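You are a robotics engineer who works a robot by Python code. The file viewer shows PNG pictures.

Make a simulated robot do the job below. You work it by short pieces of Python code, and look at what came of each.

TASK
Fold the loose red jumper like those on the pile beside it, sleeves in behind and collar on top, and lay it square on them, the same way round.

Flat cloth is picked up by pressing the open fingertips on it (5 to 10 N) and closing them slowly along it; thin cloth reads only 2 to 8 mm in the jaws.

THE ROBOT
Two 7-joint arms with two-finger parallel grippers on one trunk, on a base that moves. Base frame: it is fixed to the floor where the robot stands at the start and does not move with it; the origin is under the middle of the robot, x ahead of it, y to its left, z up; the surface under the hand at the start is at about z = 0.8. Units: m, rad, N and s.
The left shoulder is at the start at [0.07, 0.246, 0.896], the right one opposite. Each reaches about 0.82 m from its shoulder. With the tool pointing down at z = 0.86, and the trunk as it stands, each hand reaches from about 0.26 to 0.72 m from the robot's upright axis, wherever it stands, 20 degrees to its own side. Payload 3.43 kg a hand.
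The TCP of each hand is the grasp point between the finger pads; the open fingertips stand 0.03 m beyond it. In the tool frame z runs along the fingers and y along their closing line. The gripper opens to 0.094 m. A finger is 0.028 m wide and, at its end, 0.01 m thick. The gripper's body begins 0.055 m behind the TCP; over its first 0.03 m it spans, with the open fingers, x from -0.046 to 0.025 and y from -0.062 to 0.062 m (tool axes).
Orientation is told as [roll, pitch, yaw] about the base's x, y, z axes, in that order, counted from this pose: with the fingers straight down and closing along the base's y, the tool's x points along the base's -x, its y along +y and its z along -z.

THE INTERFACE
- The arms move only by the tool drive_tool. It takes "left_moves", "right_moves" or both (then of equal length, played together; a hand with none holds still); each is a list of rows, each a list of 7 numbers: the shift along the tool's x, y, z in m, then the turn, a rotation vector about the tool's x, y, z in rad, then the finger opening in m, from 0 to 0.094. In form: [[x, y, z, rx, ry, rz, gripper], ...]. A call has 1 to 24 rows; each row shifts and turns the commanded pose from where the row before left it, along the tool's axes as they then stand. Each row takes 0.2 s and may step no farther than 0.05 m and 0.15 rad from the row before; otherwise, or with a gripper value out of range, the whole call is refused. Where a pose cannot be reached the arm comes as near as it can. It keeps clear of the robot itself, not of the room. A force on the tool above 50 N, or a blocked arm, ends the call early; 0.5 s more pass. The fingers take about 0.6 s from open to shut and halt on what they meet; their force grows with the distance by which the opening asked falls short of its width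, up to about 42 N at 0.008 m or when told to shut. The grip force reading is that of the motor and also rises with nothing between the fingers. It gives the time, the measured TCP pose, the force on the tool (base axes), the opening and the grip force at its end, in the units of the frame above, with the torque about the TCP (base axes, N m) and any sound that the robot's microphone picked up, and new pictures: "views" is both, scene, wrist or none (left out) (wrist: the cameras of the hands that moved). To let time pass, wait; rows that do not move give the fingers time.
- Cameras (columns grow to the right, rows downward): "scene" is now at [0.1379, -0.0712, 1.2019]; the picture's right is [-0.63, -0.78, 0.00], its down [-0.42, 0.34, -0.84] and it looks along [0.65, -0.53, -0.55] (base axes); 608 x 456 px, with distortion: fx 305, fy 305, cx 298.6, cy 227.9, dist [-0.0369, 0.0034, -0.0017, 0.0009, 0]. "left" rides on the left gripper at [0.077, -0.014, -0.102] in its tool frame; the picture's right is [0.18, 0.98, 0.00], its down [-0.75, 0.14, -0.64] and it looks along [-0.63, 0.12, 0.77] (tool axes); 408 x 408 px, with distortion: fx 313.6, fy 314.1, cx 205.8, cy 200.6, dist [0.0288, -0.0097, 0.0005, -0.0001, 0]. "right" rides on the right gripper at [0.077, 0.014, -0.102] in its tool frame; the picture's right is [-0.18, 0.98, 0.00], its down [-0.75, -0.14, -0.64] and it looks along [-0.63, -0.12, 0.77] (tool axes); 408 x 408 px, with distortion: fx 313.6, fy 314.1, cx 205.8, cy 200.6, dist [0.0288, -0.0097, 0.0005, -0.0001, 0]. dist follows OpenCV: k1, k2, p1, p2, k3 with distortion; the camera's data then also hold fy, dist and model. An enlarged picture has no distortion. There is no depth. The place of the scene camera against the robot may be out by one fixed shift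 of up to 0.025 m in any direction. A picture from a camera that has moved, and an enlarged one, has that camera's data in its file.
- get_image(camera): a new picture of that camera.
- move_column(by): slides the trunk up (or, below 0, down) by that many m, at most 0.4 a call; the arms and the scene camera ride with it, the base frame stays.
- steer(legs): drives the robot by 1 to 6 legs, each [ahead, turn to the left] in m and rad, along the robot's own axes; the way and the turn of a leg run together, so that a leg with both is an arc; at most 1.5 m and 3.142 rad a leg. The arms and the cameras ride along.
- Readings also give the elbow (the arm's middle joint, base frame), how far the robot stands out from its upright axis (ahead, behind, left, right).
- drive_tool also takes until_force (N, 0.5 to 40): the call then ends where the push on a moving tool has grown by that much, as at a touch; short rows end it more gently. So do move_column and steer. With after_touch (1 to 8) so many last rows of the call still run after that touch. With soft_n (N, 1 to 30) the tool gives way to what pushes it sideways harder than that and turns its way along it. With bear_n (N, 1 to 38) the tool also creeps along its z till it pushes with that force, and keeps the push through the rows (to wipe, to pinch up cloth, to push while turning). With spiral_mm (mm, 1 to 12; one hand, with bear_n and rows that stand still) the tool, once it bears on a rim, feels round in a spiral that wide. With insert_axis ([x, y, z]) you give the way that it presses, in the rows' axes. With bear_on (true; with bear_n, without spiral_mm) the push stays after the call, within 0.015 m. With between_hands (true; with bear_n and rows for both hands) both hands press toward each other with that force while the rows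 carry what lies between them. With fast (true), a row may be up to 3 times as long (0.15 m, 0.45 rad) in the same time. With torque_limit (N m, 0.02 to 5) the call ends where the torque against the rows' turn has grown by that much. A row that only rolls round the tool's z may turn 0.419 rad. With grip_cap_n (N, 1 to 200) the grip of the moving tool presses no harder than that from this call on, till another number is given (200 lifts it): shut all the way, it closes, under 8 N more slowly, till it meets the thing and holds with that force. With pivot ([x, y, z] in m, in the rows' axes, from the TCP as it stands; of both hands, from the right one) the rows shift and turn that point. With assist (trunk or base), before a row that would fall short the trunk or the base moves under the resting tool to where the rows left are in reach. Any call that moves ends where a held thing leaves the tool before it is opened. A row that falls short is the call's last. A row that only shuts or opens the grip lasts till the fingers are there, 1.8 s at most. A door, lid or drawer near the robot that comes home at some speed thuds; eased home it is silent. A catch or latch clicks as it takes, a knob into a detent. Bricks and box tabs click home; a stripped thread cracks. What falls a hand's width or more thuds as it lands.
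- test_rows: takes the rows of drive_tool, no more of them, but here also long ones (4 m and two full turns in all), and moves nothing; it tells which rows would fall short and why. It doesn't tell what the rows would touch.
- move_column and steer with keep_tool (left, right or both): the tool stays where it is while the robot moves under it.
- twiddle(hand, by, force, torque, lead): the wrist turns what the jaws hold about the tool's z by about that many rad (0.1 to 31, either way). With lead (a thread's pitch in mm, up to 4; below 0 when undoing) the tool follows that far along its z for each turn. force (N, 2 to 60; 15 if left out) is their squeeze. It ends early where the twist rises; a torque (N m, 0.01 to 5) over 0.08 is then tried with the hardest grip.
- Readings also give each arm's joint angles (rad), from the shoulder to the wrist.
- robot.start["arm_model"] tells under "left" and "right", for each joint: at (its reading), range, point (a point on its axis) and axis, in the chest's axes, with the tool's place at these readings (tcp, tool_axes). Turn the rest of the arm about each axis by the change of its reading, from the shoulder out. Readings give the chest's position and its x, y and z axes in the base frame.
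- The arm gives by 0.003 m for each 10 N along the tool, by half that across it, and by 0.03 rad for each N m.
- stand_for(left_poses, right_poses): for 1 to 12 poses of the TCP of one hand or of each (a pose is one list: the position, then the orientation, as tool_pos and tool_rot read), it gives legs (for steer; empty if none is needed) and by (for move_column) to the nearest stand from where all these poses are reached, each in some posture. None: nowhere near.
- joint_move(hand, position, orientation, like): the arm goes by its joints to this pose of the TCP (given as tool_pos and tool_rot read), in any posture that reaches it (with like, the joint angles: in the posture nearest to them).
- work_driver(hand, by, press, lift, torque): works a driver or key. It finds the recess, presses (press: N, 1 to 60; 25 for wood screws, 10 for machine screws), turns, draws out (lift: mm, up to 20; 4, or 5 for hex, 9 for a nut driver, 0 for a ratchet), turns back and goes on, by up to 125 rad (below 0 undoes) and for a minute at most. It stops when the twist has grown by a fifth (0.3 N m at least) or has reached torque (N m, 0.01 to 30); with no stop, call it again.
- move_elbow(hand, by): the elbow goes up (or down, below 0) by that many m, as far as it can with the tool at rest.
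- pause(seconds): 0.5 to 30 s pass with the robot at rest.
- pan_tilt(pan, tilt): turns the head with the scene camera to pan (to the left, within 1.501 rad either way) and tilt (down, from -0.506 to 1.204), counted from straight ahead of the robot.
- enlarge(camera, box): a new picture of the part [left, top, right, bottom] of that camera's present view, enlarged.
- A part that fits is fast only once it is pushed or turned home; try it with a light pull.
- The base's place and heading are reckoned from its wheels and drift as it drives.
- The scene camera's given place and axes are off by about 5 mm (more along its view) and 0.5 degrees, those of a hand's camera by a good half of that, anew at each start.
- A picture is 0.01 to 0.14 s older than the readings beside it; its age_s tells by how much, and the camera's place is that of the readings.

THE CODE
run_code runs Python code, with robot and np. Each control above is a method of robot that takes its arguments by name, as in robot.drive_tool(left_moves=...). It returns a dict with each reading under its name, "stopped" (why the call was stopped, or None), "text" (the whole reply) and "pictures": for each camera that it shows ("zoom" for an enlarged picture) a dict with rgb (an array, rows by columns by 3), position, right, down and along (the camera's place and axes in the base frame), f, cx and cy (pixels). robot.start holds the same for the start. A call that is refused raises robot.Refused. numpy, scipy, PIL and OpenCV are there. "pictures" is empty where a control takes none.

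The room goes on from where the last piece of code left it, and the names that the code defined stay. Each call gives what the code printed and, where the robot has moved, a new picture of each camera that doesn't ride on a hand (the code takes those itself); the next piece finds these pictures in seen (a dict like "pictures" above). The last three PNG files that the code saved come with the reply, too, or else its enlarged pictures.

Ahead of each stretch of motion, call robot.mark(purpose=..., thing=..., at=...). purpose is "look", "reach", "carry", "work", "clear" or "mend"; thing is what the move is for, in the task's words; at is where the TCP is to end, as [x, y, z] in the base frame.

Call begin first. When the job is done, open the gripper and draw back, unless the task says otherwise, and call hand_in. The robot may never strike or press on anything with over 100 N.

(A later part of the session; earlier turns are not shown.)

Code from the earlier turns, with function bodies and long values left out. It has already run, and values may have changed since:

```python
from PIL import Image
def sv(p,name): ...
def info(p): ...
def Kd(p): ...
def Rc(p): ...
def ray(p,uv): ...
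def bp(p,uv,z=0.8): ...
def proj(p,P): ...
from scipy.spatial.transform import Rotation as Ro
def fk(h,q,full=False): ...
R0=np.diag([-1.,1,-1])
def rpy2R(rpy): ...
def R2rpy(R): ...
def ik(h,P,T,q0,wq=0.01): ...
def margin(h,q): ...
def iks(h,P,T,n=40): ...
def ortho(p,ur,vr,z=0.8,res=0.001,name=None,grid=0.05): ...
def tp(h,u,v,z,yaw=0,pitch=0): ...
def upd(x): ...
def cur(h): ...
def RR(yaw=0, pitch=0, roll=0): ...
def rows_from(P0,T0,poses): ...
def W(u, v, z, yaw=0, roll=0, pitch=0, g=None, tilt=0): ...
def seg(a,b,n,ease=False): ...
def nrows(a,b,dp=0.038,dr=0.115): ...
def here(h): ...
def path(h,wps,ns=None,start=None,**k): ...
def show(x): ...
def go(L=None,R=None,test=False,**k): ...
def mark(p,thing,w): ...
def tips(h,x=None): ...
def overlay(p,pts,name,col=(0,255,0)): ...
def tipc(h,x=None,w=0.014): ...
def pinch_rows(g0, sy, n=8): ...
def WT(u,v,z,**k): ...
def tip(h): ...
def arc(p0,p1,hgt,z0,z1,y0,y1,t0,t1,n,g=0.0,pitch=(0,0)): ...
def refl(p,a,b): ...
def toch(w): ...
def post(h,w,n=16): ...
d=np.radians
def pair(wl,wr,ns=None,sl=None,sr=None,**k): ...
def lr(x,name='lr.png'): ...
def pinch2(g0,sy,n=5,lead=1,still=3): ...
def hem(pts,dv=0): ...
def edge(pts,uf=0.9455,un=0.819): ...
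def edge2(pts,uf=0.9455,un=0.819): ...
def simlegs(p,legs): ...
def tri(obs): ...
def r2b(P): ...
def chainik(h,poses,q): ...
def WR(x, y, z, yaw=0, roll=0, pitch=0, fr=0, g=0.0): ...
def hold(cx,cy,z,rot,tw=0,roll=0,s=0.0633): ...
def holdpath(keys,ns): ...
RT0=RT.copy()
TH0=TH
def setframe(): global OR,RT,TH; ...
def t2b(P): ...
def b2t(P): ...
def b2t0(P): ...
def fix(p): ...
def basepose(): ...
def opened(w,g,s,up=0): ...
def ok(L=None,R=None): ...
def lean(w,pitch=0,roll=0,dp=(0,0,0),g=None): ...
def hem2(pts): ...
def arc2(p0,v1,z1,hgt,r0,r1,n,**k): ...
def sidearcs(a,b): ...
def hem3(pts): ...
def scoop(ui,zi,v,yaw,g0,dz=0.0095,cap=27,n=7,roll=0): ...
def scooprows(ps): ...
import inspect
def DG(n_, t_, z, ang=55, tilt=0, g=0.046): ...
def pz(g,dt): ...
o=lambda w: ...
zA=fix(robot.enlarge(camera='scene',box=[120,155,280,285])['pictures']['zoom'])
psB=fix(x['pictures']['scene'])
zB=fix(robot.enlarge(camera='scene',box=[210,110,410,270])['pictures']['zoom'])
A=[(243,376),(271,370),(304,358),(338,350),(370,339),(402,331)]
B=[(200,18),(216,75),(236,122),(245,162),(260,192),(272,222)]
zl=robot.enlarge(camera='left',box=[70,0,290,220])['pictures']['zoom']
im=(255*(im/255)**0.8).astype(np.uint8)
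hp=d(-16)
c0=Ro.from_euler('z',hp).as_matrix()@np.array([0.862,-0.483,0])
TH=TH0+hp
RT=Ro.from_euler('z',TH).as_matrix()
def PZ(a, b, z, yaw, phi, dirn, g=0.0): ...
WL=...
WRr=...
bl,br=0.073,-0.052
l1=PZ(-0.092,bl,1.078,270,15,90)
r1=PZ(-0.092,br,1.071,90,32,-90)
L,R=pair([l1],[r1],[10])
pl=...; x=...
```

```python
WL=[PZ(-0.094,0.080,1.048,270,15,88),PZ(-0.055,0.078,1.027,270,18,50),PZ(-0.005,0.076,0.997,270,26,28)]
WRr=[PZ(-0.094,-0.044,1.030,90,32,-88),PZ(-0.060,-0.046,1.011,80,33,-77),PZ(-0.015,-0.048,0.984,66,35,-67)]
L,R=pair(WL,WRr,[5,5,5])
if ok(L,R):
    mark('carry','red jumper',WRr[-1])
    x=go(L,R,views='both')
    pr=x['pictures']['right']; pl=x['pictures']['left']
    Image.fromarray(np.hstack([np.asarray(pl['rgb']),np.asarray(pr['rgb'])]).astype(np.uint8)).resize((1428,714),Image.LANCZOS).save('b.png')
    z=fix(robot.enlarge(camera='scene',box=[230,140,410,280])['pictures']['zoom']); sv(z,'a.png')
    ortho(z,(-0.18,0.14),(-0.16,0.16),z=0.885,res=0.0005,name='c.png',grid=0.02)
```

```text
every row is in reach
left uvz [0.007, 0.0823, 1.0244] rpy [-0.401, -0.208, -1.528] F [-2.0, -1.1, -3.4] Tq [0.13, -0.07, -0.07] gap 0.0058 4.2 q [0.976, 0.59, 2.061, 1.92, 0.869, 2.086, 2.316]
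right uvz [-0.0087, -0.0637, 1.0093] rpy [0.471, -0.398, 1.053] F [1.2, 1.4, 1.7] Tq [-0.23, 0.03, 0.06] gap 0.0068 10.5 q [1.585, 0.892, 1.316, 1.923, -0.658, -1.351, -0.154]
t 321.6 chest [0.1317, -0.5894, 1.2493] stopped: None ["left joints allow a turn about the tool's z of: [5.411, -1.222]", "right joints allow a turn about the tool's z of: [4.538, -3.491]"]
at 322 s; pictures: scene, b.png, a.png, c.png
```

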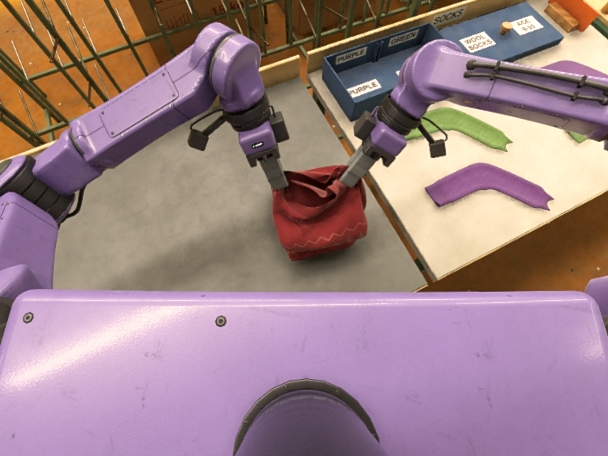

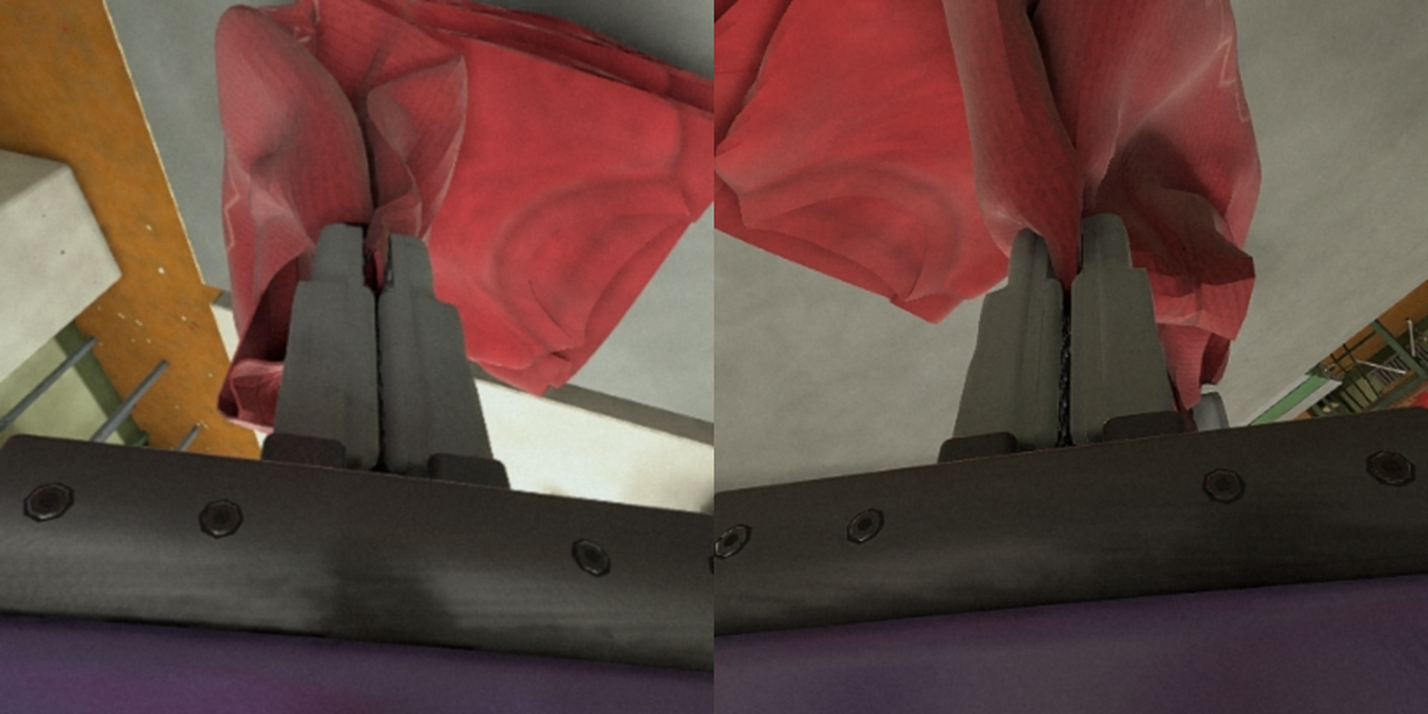

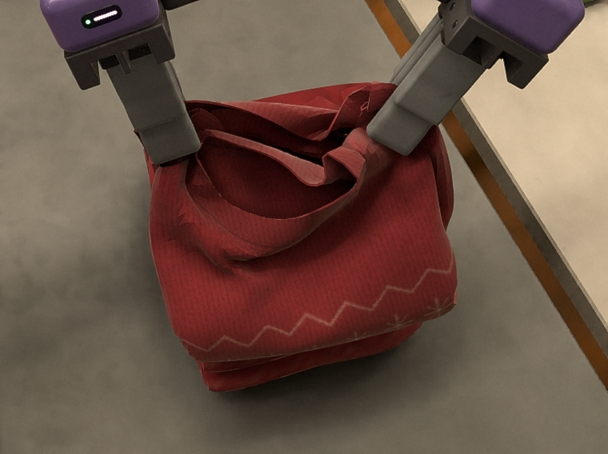

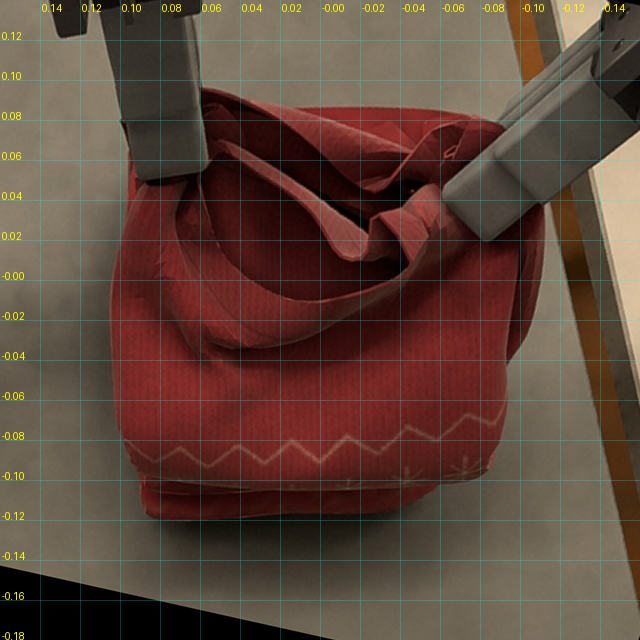

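```python
WL=[PZ(0.040,0.075,0.945,270,34,18),PZ(0.066,0.074,0.892,270,40,12)]
WRr=[PZ(0.032,-0.052,0.938,50,37,-60),PZ(0.057,-0.055,0.892,38,39,-55)]
L,R=pair(WL,WRr,[6,6])
if ok(L,R):
    mark('carry','red jumper',WRr[-1])
    x=go(L,R,views='both')
    pr=x['pictures']['right']; pl=x['pictures']['left']
    Image.fromarray(np.hstack([np.asarray(pl['rgb']),np.asarray(pr['rgb'])]).astype(np.uint8)).resize((1428,714),Image.LANCZOS).save('b.png')
    z=fix(robot.enlarge(camera='scene',box=[230,140,410,280])['pictures']['zoom']); sv(z,'a.png')
    ortho(z,(-0.16,0.16),(-0.16,0.16),z=0.895,res=0.0005,name='c.png',grid=0.02)
```

```text
every row is in reach
left uvz [0.084, 0.0779, 0.9155] rpy [-0.691, -0.134, -1.522] F [-2.5, -0.9, -2.8] Tq [0.2, 0.01, -0.15] gap 0.0059 5.0 q [1.028, 0.351, 1.868, 1.161, 0.99, 2.126, 1.833]
right uvz [0.0676, -0.0699, 0.9152] rpy [0.684, -0.035, 0.653] F [1.1, 2.3, 3.5] Tq [-0.21, 0.03, 0.13] gap 0.007 10.6 q [1.431, 0.515, 1.213, 1.281, -0.408, -1.496, 0.059]
t 324.7 chest [0.1315, -0.5892, 1.2524] stopped: None ["left joints allow a turn about the tool's z of: [4.887, -1.745]", "right joints allow a turn about the tool's z of: [3.665, -3.665]"]
at 325 s; pictures: scene, b.png, a.png, c.png
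```

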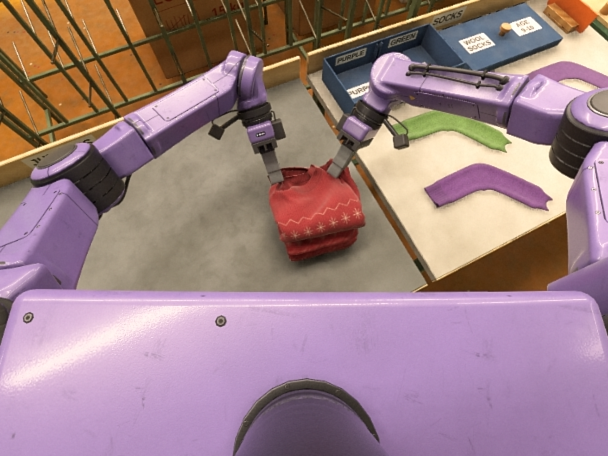

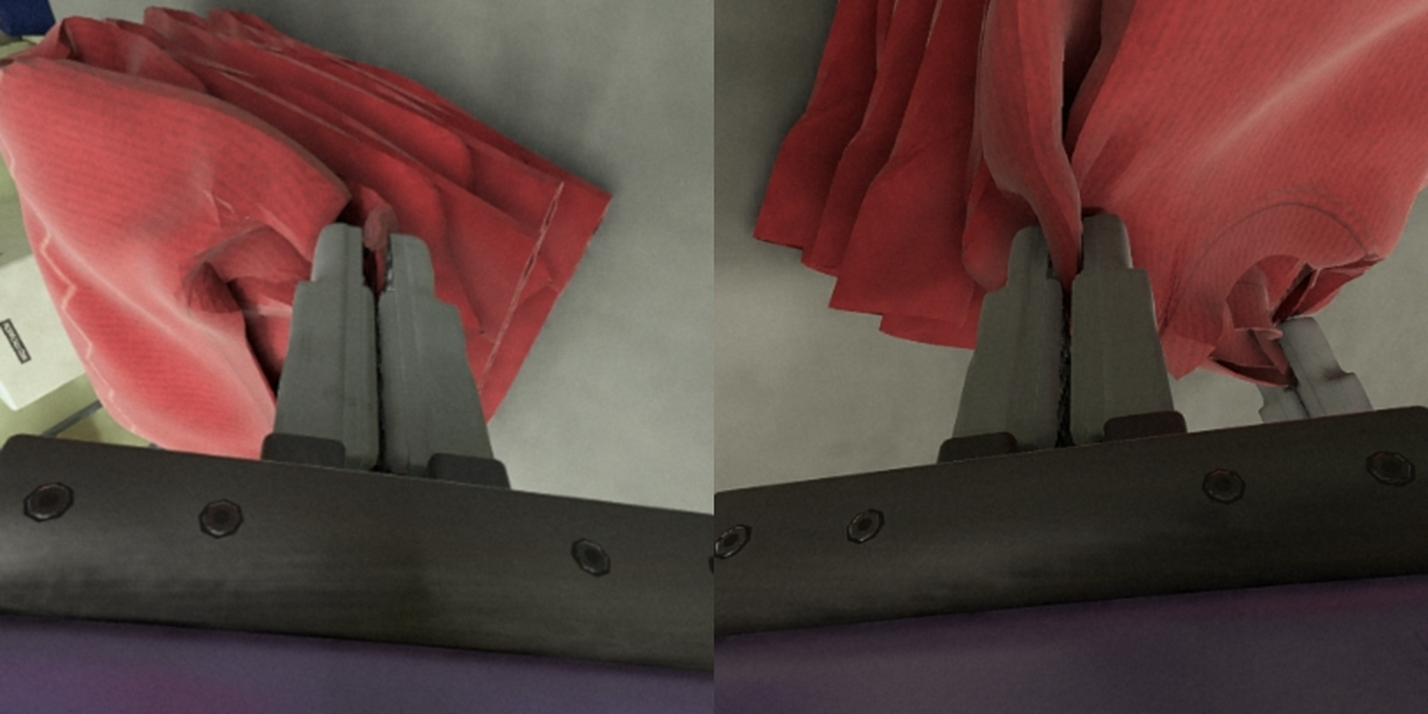

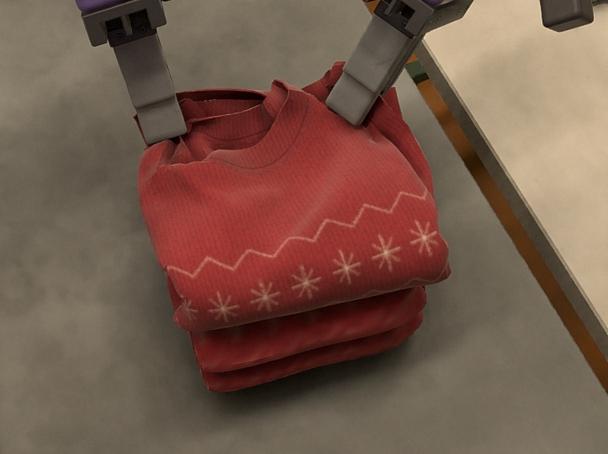

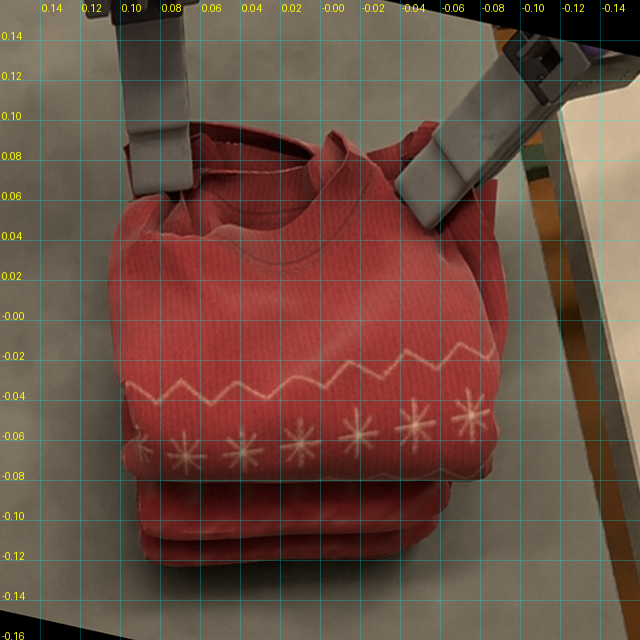

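```python
WL=[PZ(0.068,0.074,0.894,270,38,12,g=0.022),PZ(0.112,0.078,0.890,270,24,12,g=0.022),PZ(0.125,0.100,0.96,270,12,40,g=0.03)]
WRr=[PZ(0.058,-0.057,0.894,38,37,-55,g=0.022),PZ(0.086,-0.097,0.890,38,24,-55,g=0.022),PZ(0.100,-0.115,0.96,38,12,-55,g=0.03)]
L,R=pair(WL,WRr,[3,5,5])
if ok(L,R):
    mark('clear','red jumper',WRr[-1])
    x=go(L,R,views='both')
    pr=x['pictures']['right']; pl=x['pictures']['left']
    Image.fromarray(np.hstack([np.asarray(pl['rgb']),np.asarray(pr['rgb'])]).astype(np.uint8)).resize((1428,714),Image.LANCZOS).save('b.png')
    z=fix(robot.enlarge(camera='scene',box=[245,150,395,270])['pictures']['zoom']); sv(z,'a.png')
    ortho(z,(-0.16,0.16),(-0.16,0.16),z=0.895,res=0.0004,name='c.png',grid=0.02)
```

```text
every row is in reach
left uvz [0.1305, 0.1045, 0.9888] rpy [-0.16, -0.138, -1.563] F [-0.9, -0.8, -1.7] Tq [0.09, -0.07, -0.02] gap 0.0295 0.1 q [1.117, 0.572, 1.934, 1.609, 0.747, 1.981, 2.098]
right uvz [0.104, -0.1197, 0.9889] rpy [0.206, -0.005, 0.658] F [0.5, -0.1, 0.2] Tq [0.02, 0.02, -0.01] gap 0.0295 0.0 q [1.766, 0.56, 1.084, 1.506, -0.735, -1.436, 0.323]
t 327.8 chest [0.1319, -0.5889, 1.2514] stopped: None ["left joints allow a turn about the tool's z of: [5.236, -1.571]", "right joints allow a turn about the tool's z of: [3.665, -3.665]"]
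at 328 s; pictures: scene, b.png, a.png, c.png
```

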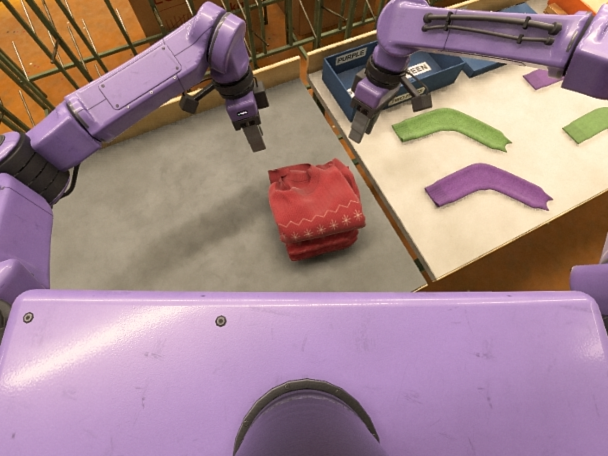

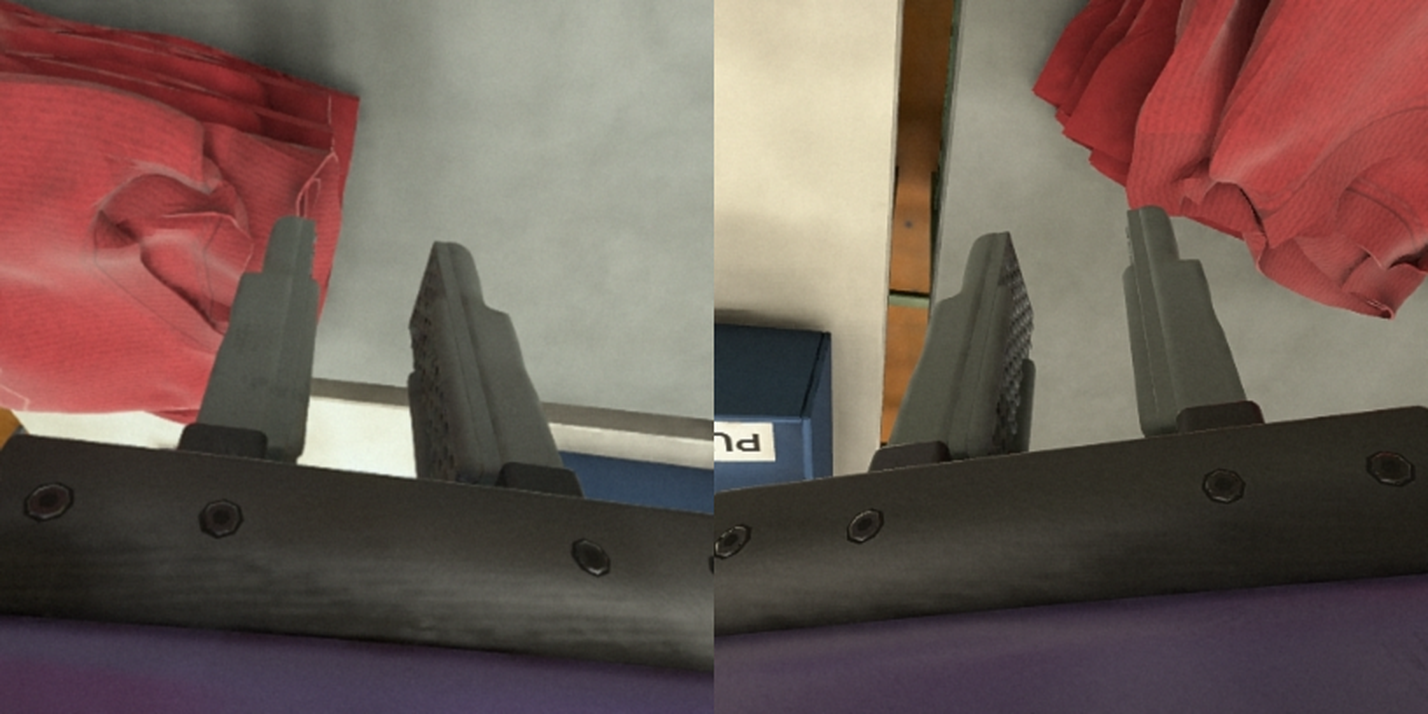

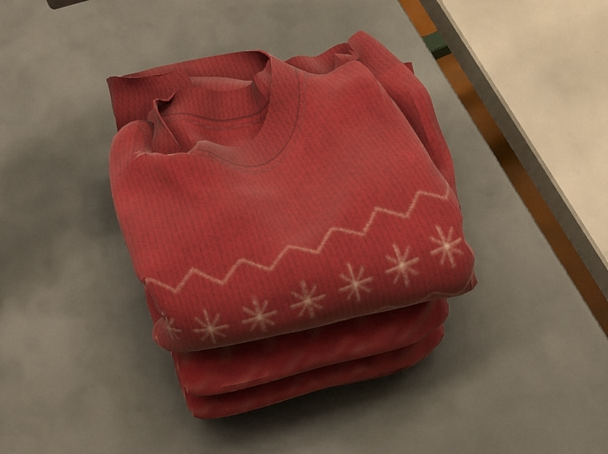

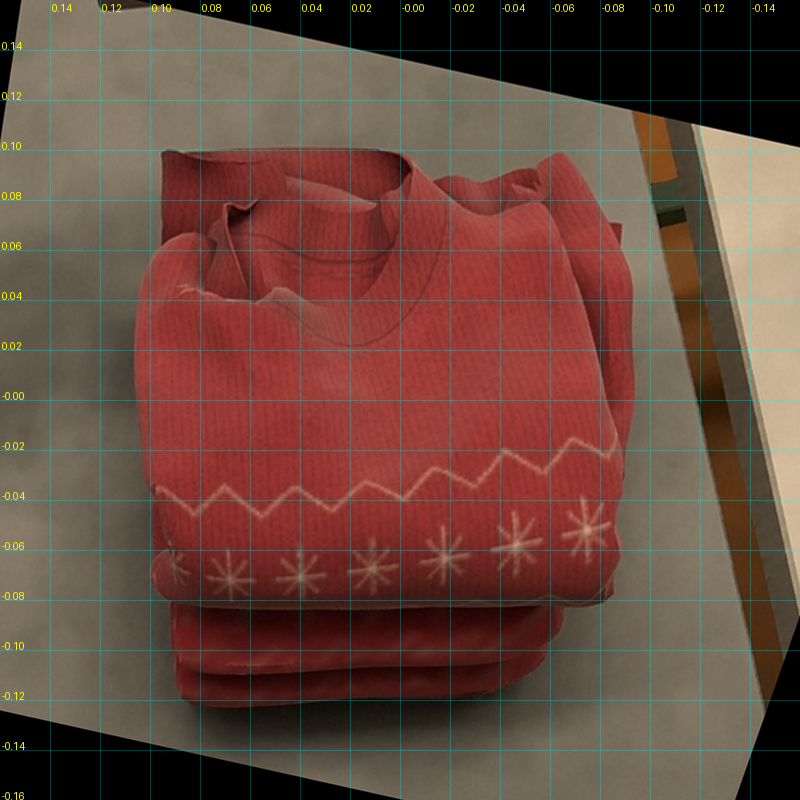

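```python
def big(p,name,g=0.8,s=2):
    im=np.asarray(p['rgb']).astype(float); im=(255*(im/255)**g).astype(np.uint8)
    Image.fromarray(im).resize((im.shape[1]*s,im.shape[0]*s),Image.LANCZOS).save(name)
z2=fix(robot.enlarge(camera='scene',box=[260,150,340,210])['pictures']['zoom']); big(z2,'a.png')
zl=robot.enlarge(camera='left',box=[0,20,220,240])['pictures']['zoom']; big(zl,'b.png')
zr=robot.enlarge(camera='right',box=[180,0,408,228])['pictures']['zoom']; big(zr,'c.png')
```

```text
at 328 s; pictures: a.png, b.png, c.png
```

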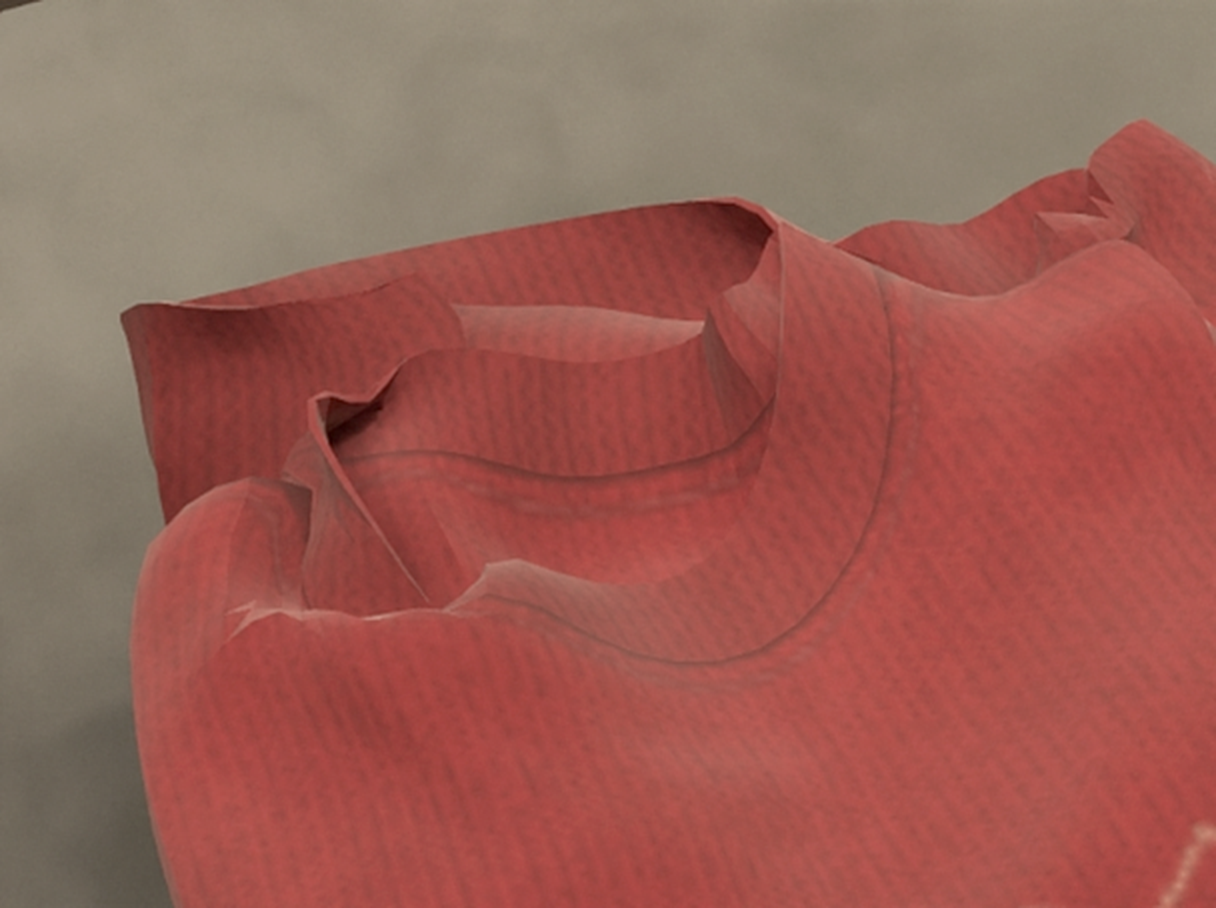

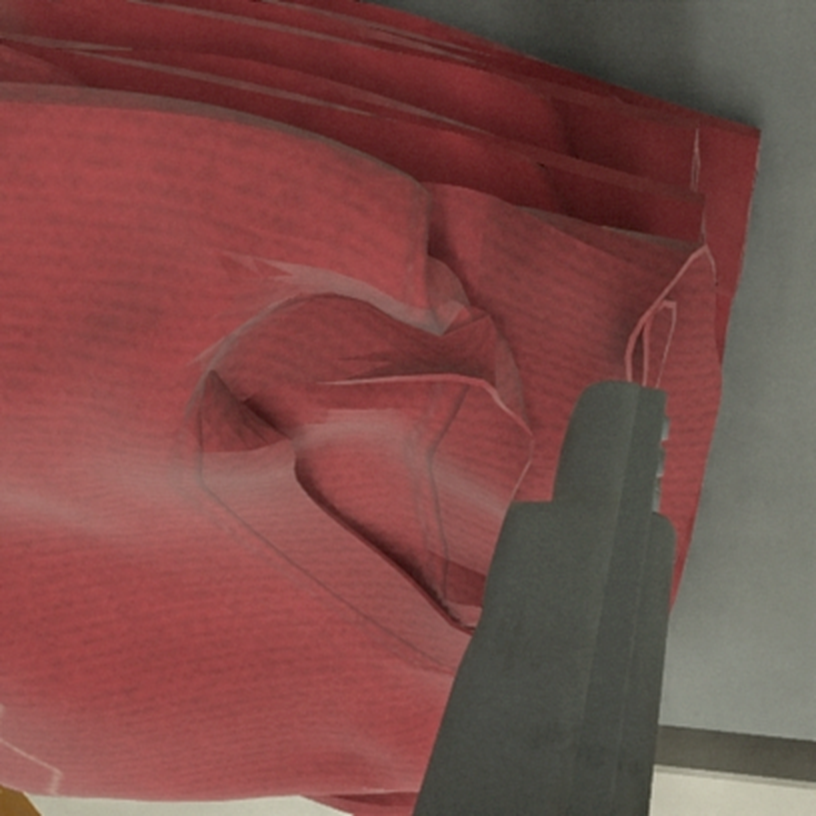

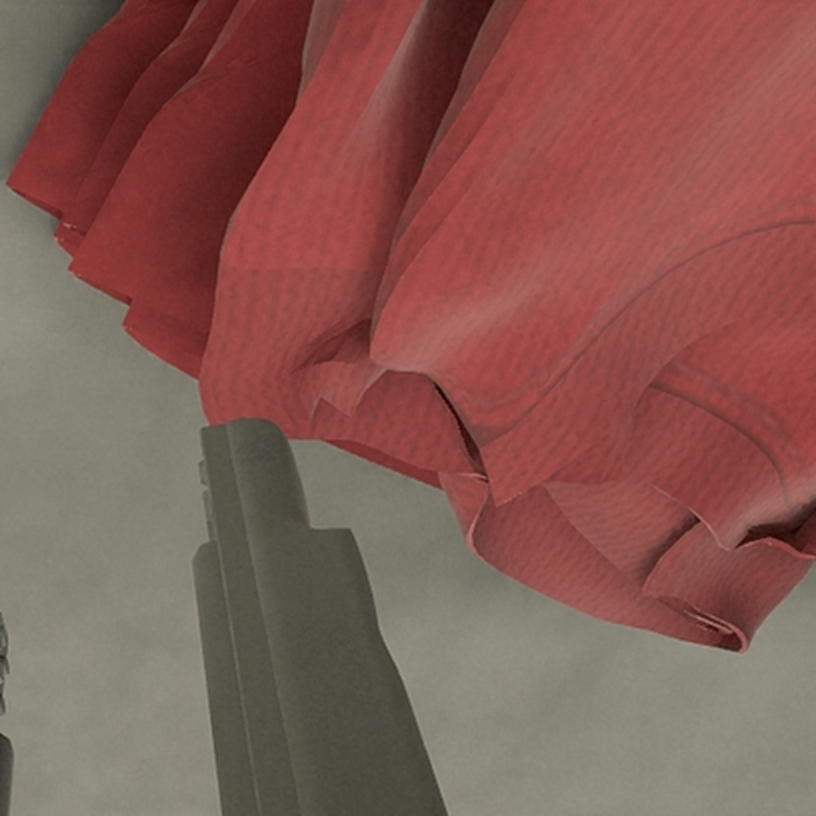

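```python
f=lambda *a:np.array(a,float)/2
print('L hem corner',tri([(z2,f(122,314)),(zl,f(706,247)),(zr,f(742,650))]), tri([(zl,f(706,247)),(zr,f(742,650))]))
print('L collar tip',tri([(z2,f(315,398)),(zl,f(490,385))]))
print('R collar tip',tri([(z2,f(779,225)),(zr,f(497,503))]))
print('R shoulder',tri([(z2,f(1120,240)),(zr,f(372,358))]))
print('R hem corner',tri([(z2,f(1140,122)),(zr,f(205,410))]))
print('front rib kink',tri([(z2,f(488,565)),(zl,f(295,440))]))
print('L shoulder',tri([(z2,f(215,490)),(zl,f(428,185))]))
for nm,px in [('a',(758,130)),('b',(700,197))]:
    print(nm,[np.round(b2t(bp(zl,np.array([f(*px)]),zz))[0],3) for zz in (0.82,0.84,0.86)])
print([np.round(b2t(bp(zr,np.array([f(70,270)]),zz))[0],3) for zz in (0.85,0.86)])
zn=fix(robot.enlarge(camera='scene',box=[268,205,374,275])['pictures']['zoom']); big(zn,'a.png')
ortho(zn,(-0.16,0.04),(-0.14,0.14),z=0.865,res=0.0003,name='b.png',grid=0.02);
```

```text
L hem corner (array([0.102, 0.094, 0.889]), [[3.4, 1.6], [-6.8, -5.2], [-4.1, 5.3]]) (array([0.102, 0.093, 0.889]), [[-7.9, -3.6], [-5.0, 4.0]])
L collar tip (array([0.072, 0.069, 0.908]), [[3.9, -5.0], [-2.0, -5.1]])
R collar tip (array([ 0.091, -0.006,  0.895]), [[2.6, 4.8], [-0.3, 3.9]])
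R shoulder (array([ 0.075, -0.055,  0.9  ]), [[2.1, 3.2], [-0.0, 3.2]])
R hem corner (array([ 0.103, -0.069,  0.882]), [[7.0, 10.6], [0.4, 10.0]])
front rib kink (array([0.036, 0.05 , 0.914]), [[4.8, -5.9], [-2.6, -5.6]])
L shoulder (array([0.06 , 0.092, 0.9  ]), [[-12.7, 12.0], [5.3, 15.9]])
a [array([0.102, 0.086, 0.82 ]), array([0.104, 0.094, 0.84 ]), array([0.107, 0.103, 0.86 ])]
b [array([0.091, 0.067, 0.82 ]), array([0.095, 0.077, 0.84 ]), array([0.098, 0.087, 0.86 ])]
[array([ 0.092, -0.1  ,  0.85 ]), array([ 0.09 , -0.103,  0.86 ])]
at 328 s; pictures: a.png, b.png
```

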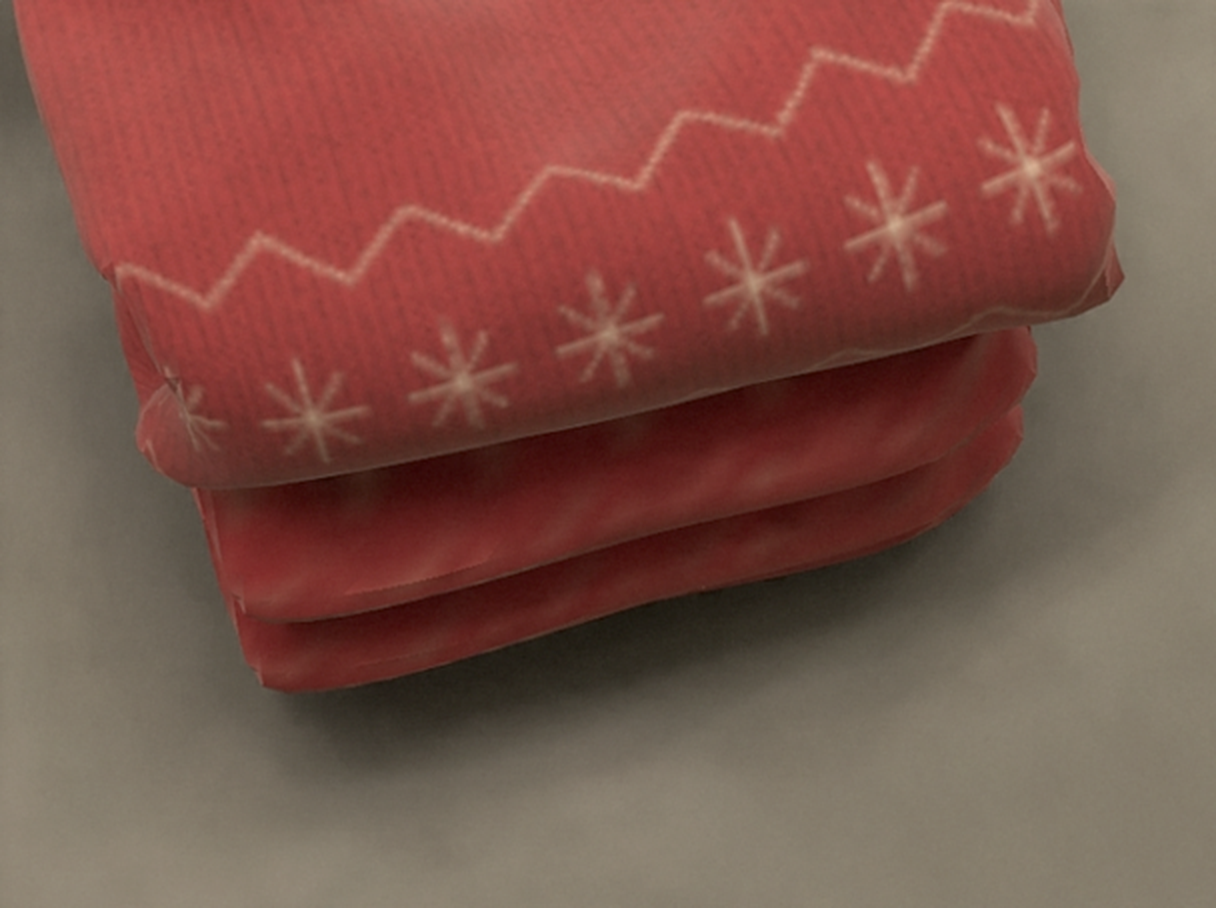

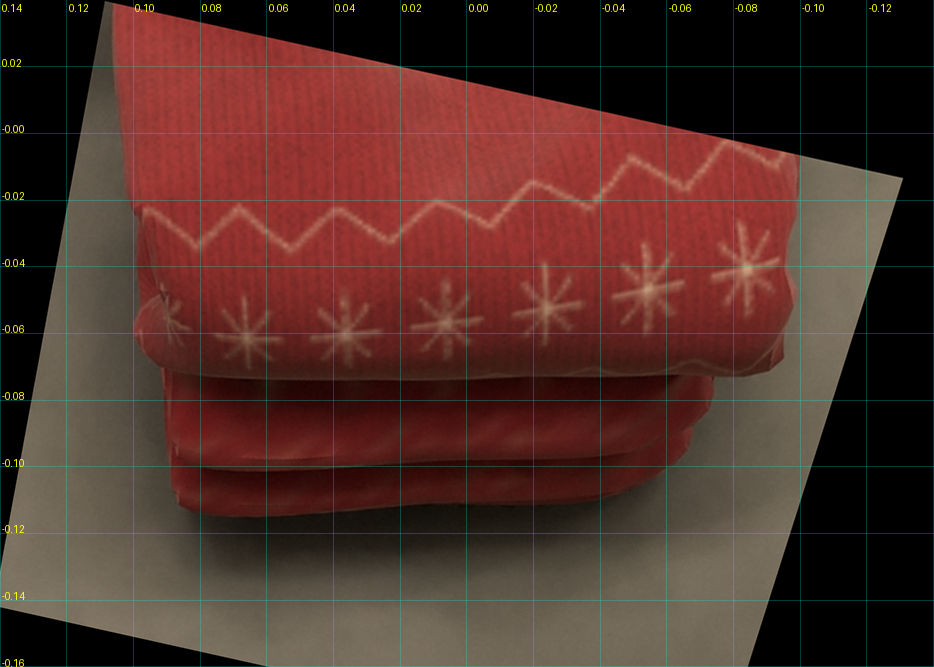

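```python
WL=[PZ(0.074,0.071,0.925,270,12,80,g=0.040),PZ(0.069,0.067,0.892,270,12,80,g=0.040)]
WRr=[PZ(0.056,-0.064,0.925,25,7,-65,g=0.042),PZ(0.053,-0.059,0.888,25,7,-65,g=0.042)]
L,R=pair(WL,WRr,[6,4])
if ok(L,R):
    mark('reach','red jumper: collar and right shoulder',WRr[-1])
    x=go(L,R,views='both')
    pr=x['pictures']['right']; pl=x['pictures']['left']
    zl=robot.enlarge(camera='left',box=[90,50,330,290])['pictures']['zoom']; big(zl,'b.png')
    zr=robot.enlarge(camera='right',box=[80,50,320,290])['pictures']['zoom']; big(zr,'c.png')
    z=fix(robot.enlarge(camera='scene',box=[245,140,395,260])['pictures']['zoom']); big(z,'a.png')
```

```text
every row is in reach
left uvz [0.0702, 0.0725, 0.922] rpy [-0.04, -0.199, -1.565] F [-1.1, -1.0, 0.0] Tq [0.11, -0.14, 0.04] gap 0.0405 0.4 q [0.908, 0.571, 1.909, 1.813, 0.567, 1.756, 2.374]
right uvz [0.055, -0.0631, 0.9186] rpy [0.124, 0.002, 0.442] F [0.1, 0.1, 2.1] Tq [0.0, 0.0, 0.01] gap 0.0418 0.4 q [1.738, 0.475, 0.96, 1.714, -1.042, -1.136, 0.745]
t 330.2 chest [0.132, -0.5896, 1.2506] stopped: None ["left joints allow a turn about the tool's z of: [5.76, -1.396]", "right joints allow a turn about the tool's z of: [3.491, -3.84]"]
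at 330 s; pictures: scene, b.png, c.png, a.png
```

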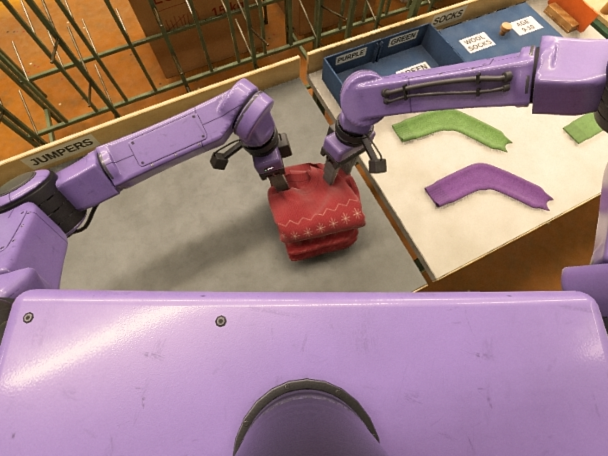

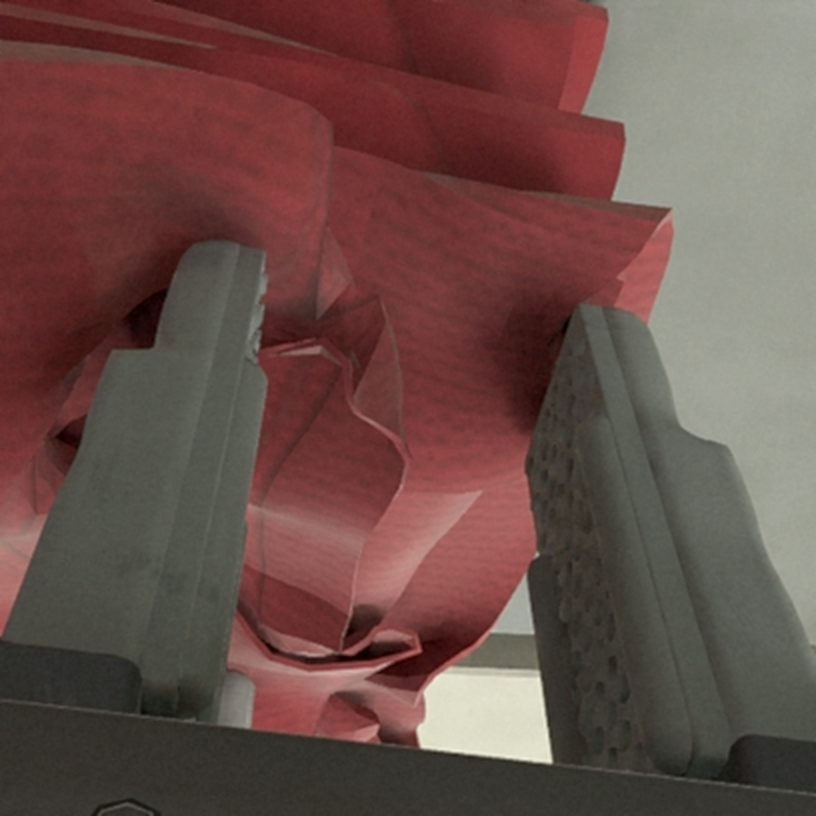

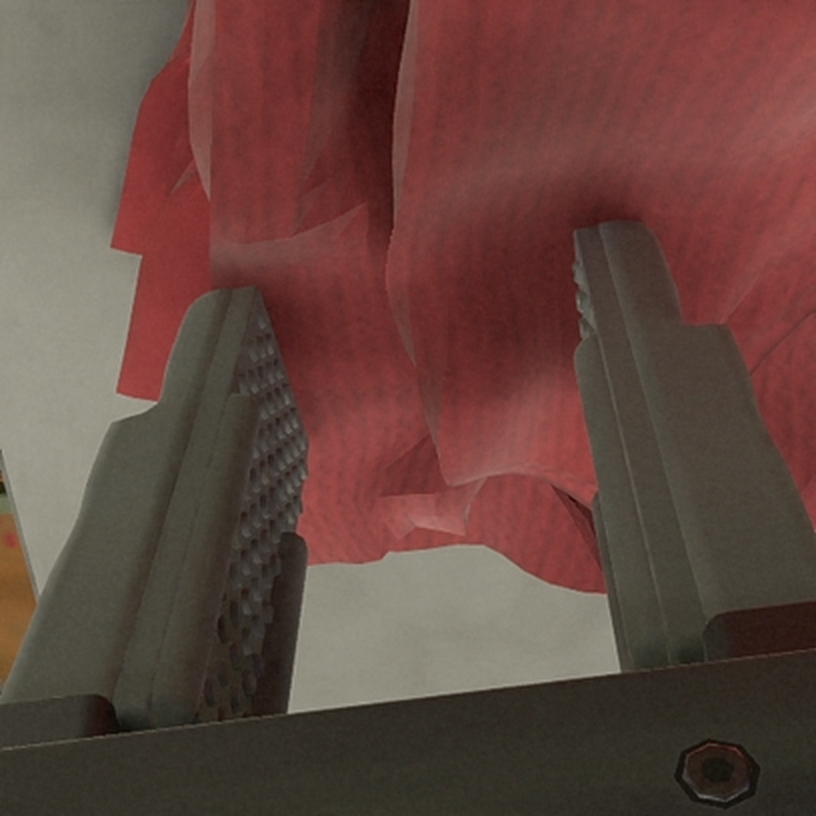

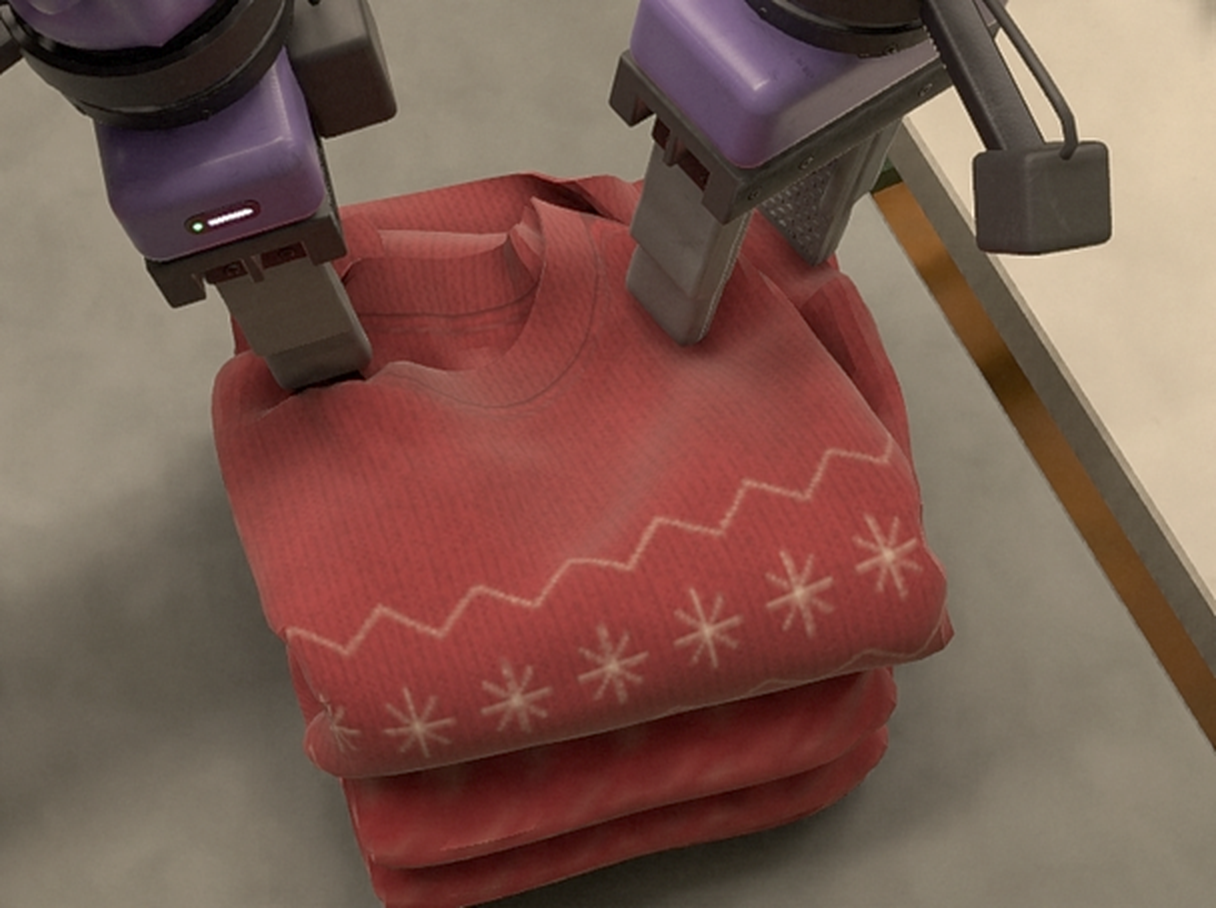

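```python
WL=[PZ(0.063,0.067,0.893,270,12,100,g=0.012),PZ(0.063,0.067,0.893,270,12,100,g=0.0),PZ(0.063,0.067,0.893,270,12,100,g=0.0),PZ(0.066,0.062,0.912,270,12,80,g=0.0)]
WRr=[PZ(0.049,-0.051,0.887,25,3,-65,g=0.012),PZ(0.049,-0.050,0.887,25,3,-65,g=0.0),PZ(0.049,-0.050,0.887,25,3,-65,g=0.0),PZ(0.049,-0.056,0.910,25,10,-65,g=0.0)]
L,R=pair(WL,WRr,[6,1,3,4])
if ok(L,R):
    mark('work','red jumper: collar and right shoulder',WRr[-1])
    x=go(L,R,views='both')
    pr=x['pictures']['right']; pl=x['pictures']['left']
    zl=robot.enlarge(camera='left',box=[90,20,330,260])['pictures']['zoom']; big(zl,'b.png')
    zr=robot.enlarge(camera='right',box=[80,20,320,260])['pictures']['zoom']; big(zr,'c.png')
    z=fix(robot.enlarge(camera='scene',box=[245,140,395,260])['pictures']['zoom']); big(z,'a.png')
```

```text
every row is in reach
left uvz [0.0668, 0.0684, 0.9406] rpy [-0.037, -0.211, -1.569] F [-1.2, -0.3, -1.8] Tq [-0.01, -0.12, 0.05] gap 0.0022 4.6 q [0.918, 0.565, 1.937, 1.847, 0.56, 1.805, 2.372]
right uvz [0.051, -0.0599, 0.939] rpy [0.169, -0.004, 0.438] F [0.2, 0.1, 0.2] Tq [0.0, -0.03, -0.02] gap 0.0041 41.0 q [1.766, 0.517, 0.99, 1.751, -0.981, -1.162, 0.724]
t 338.9 chest [0.1323, -0.5894, 1.2495] stopped: None ["left joints allow a turn about the tool's z of: [5.76, -1.396]", "right joints allow a turn about the tool's z of: [3.491, -4.014]"]
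at 339 s; pictures: scene, b.png, c.png, a.png
```

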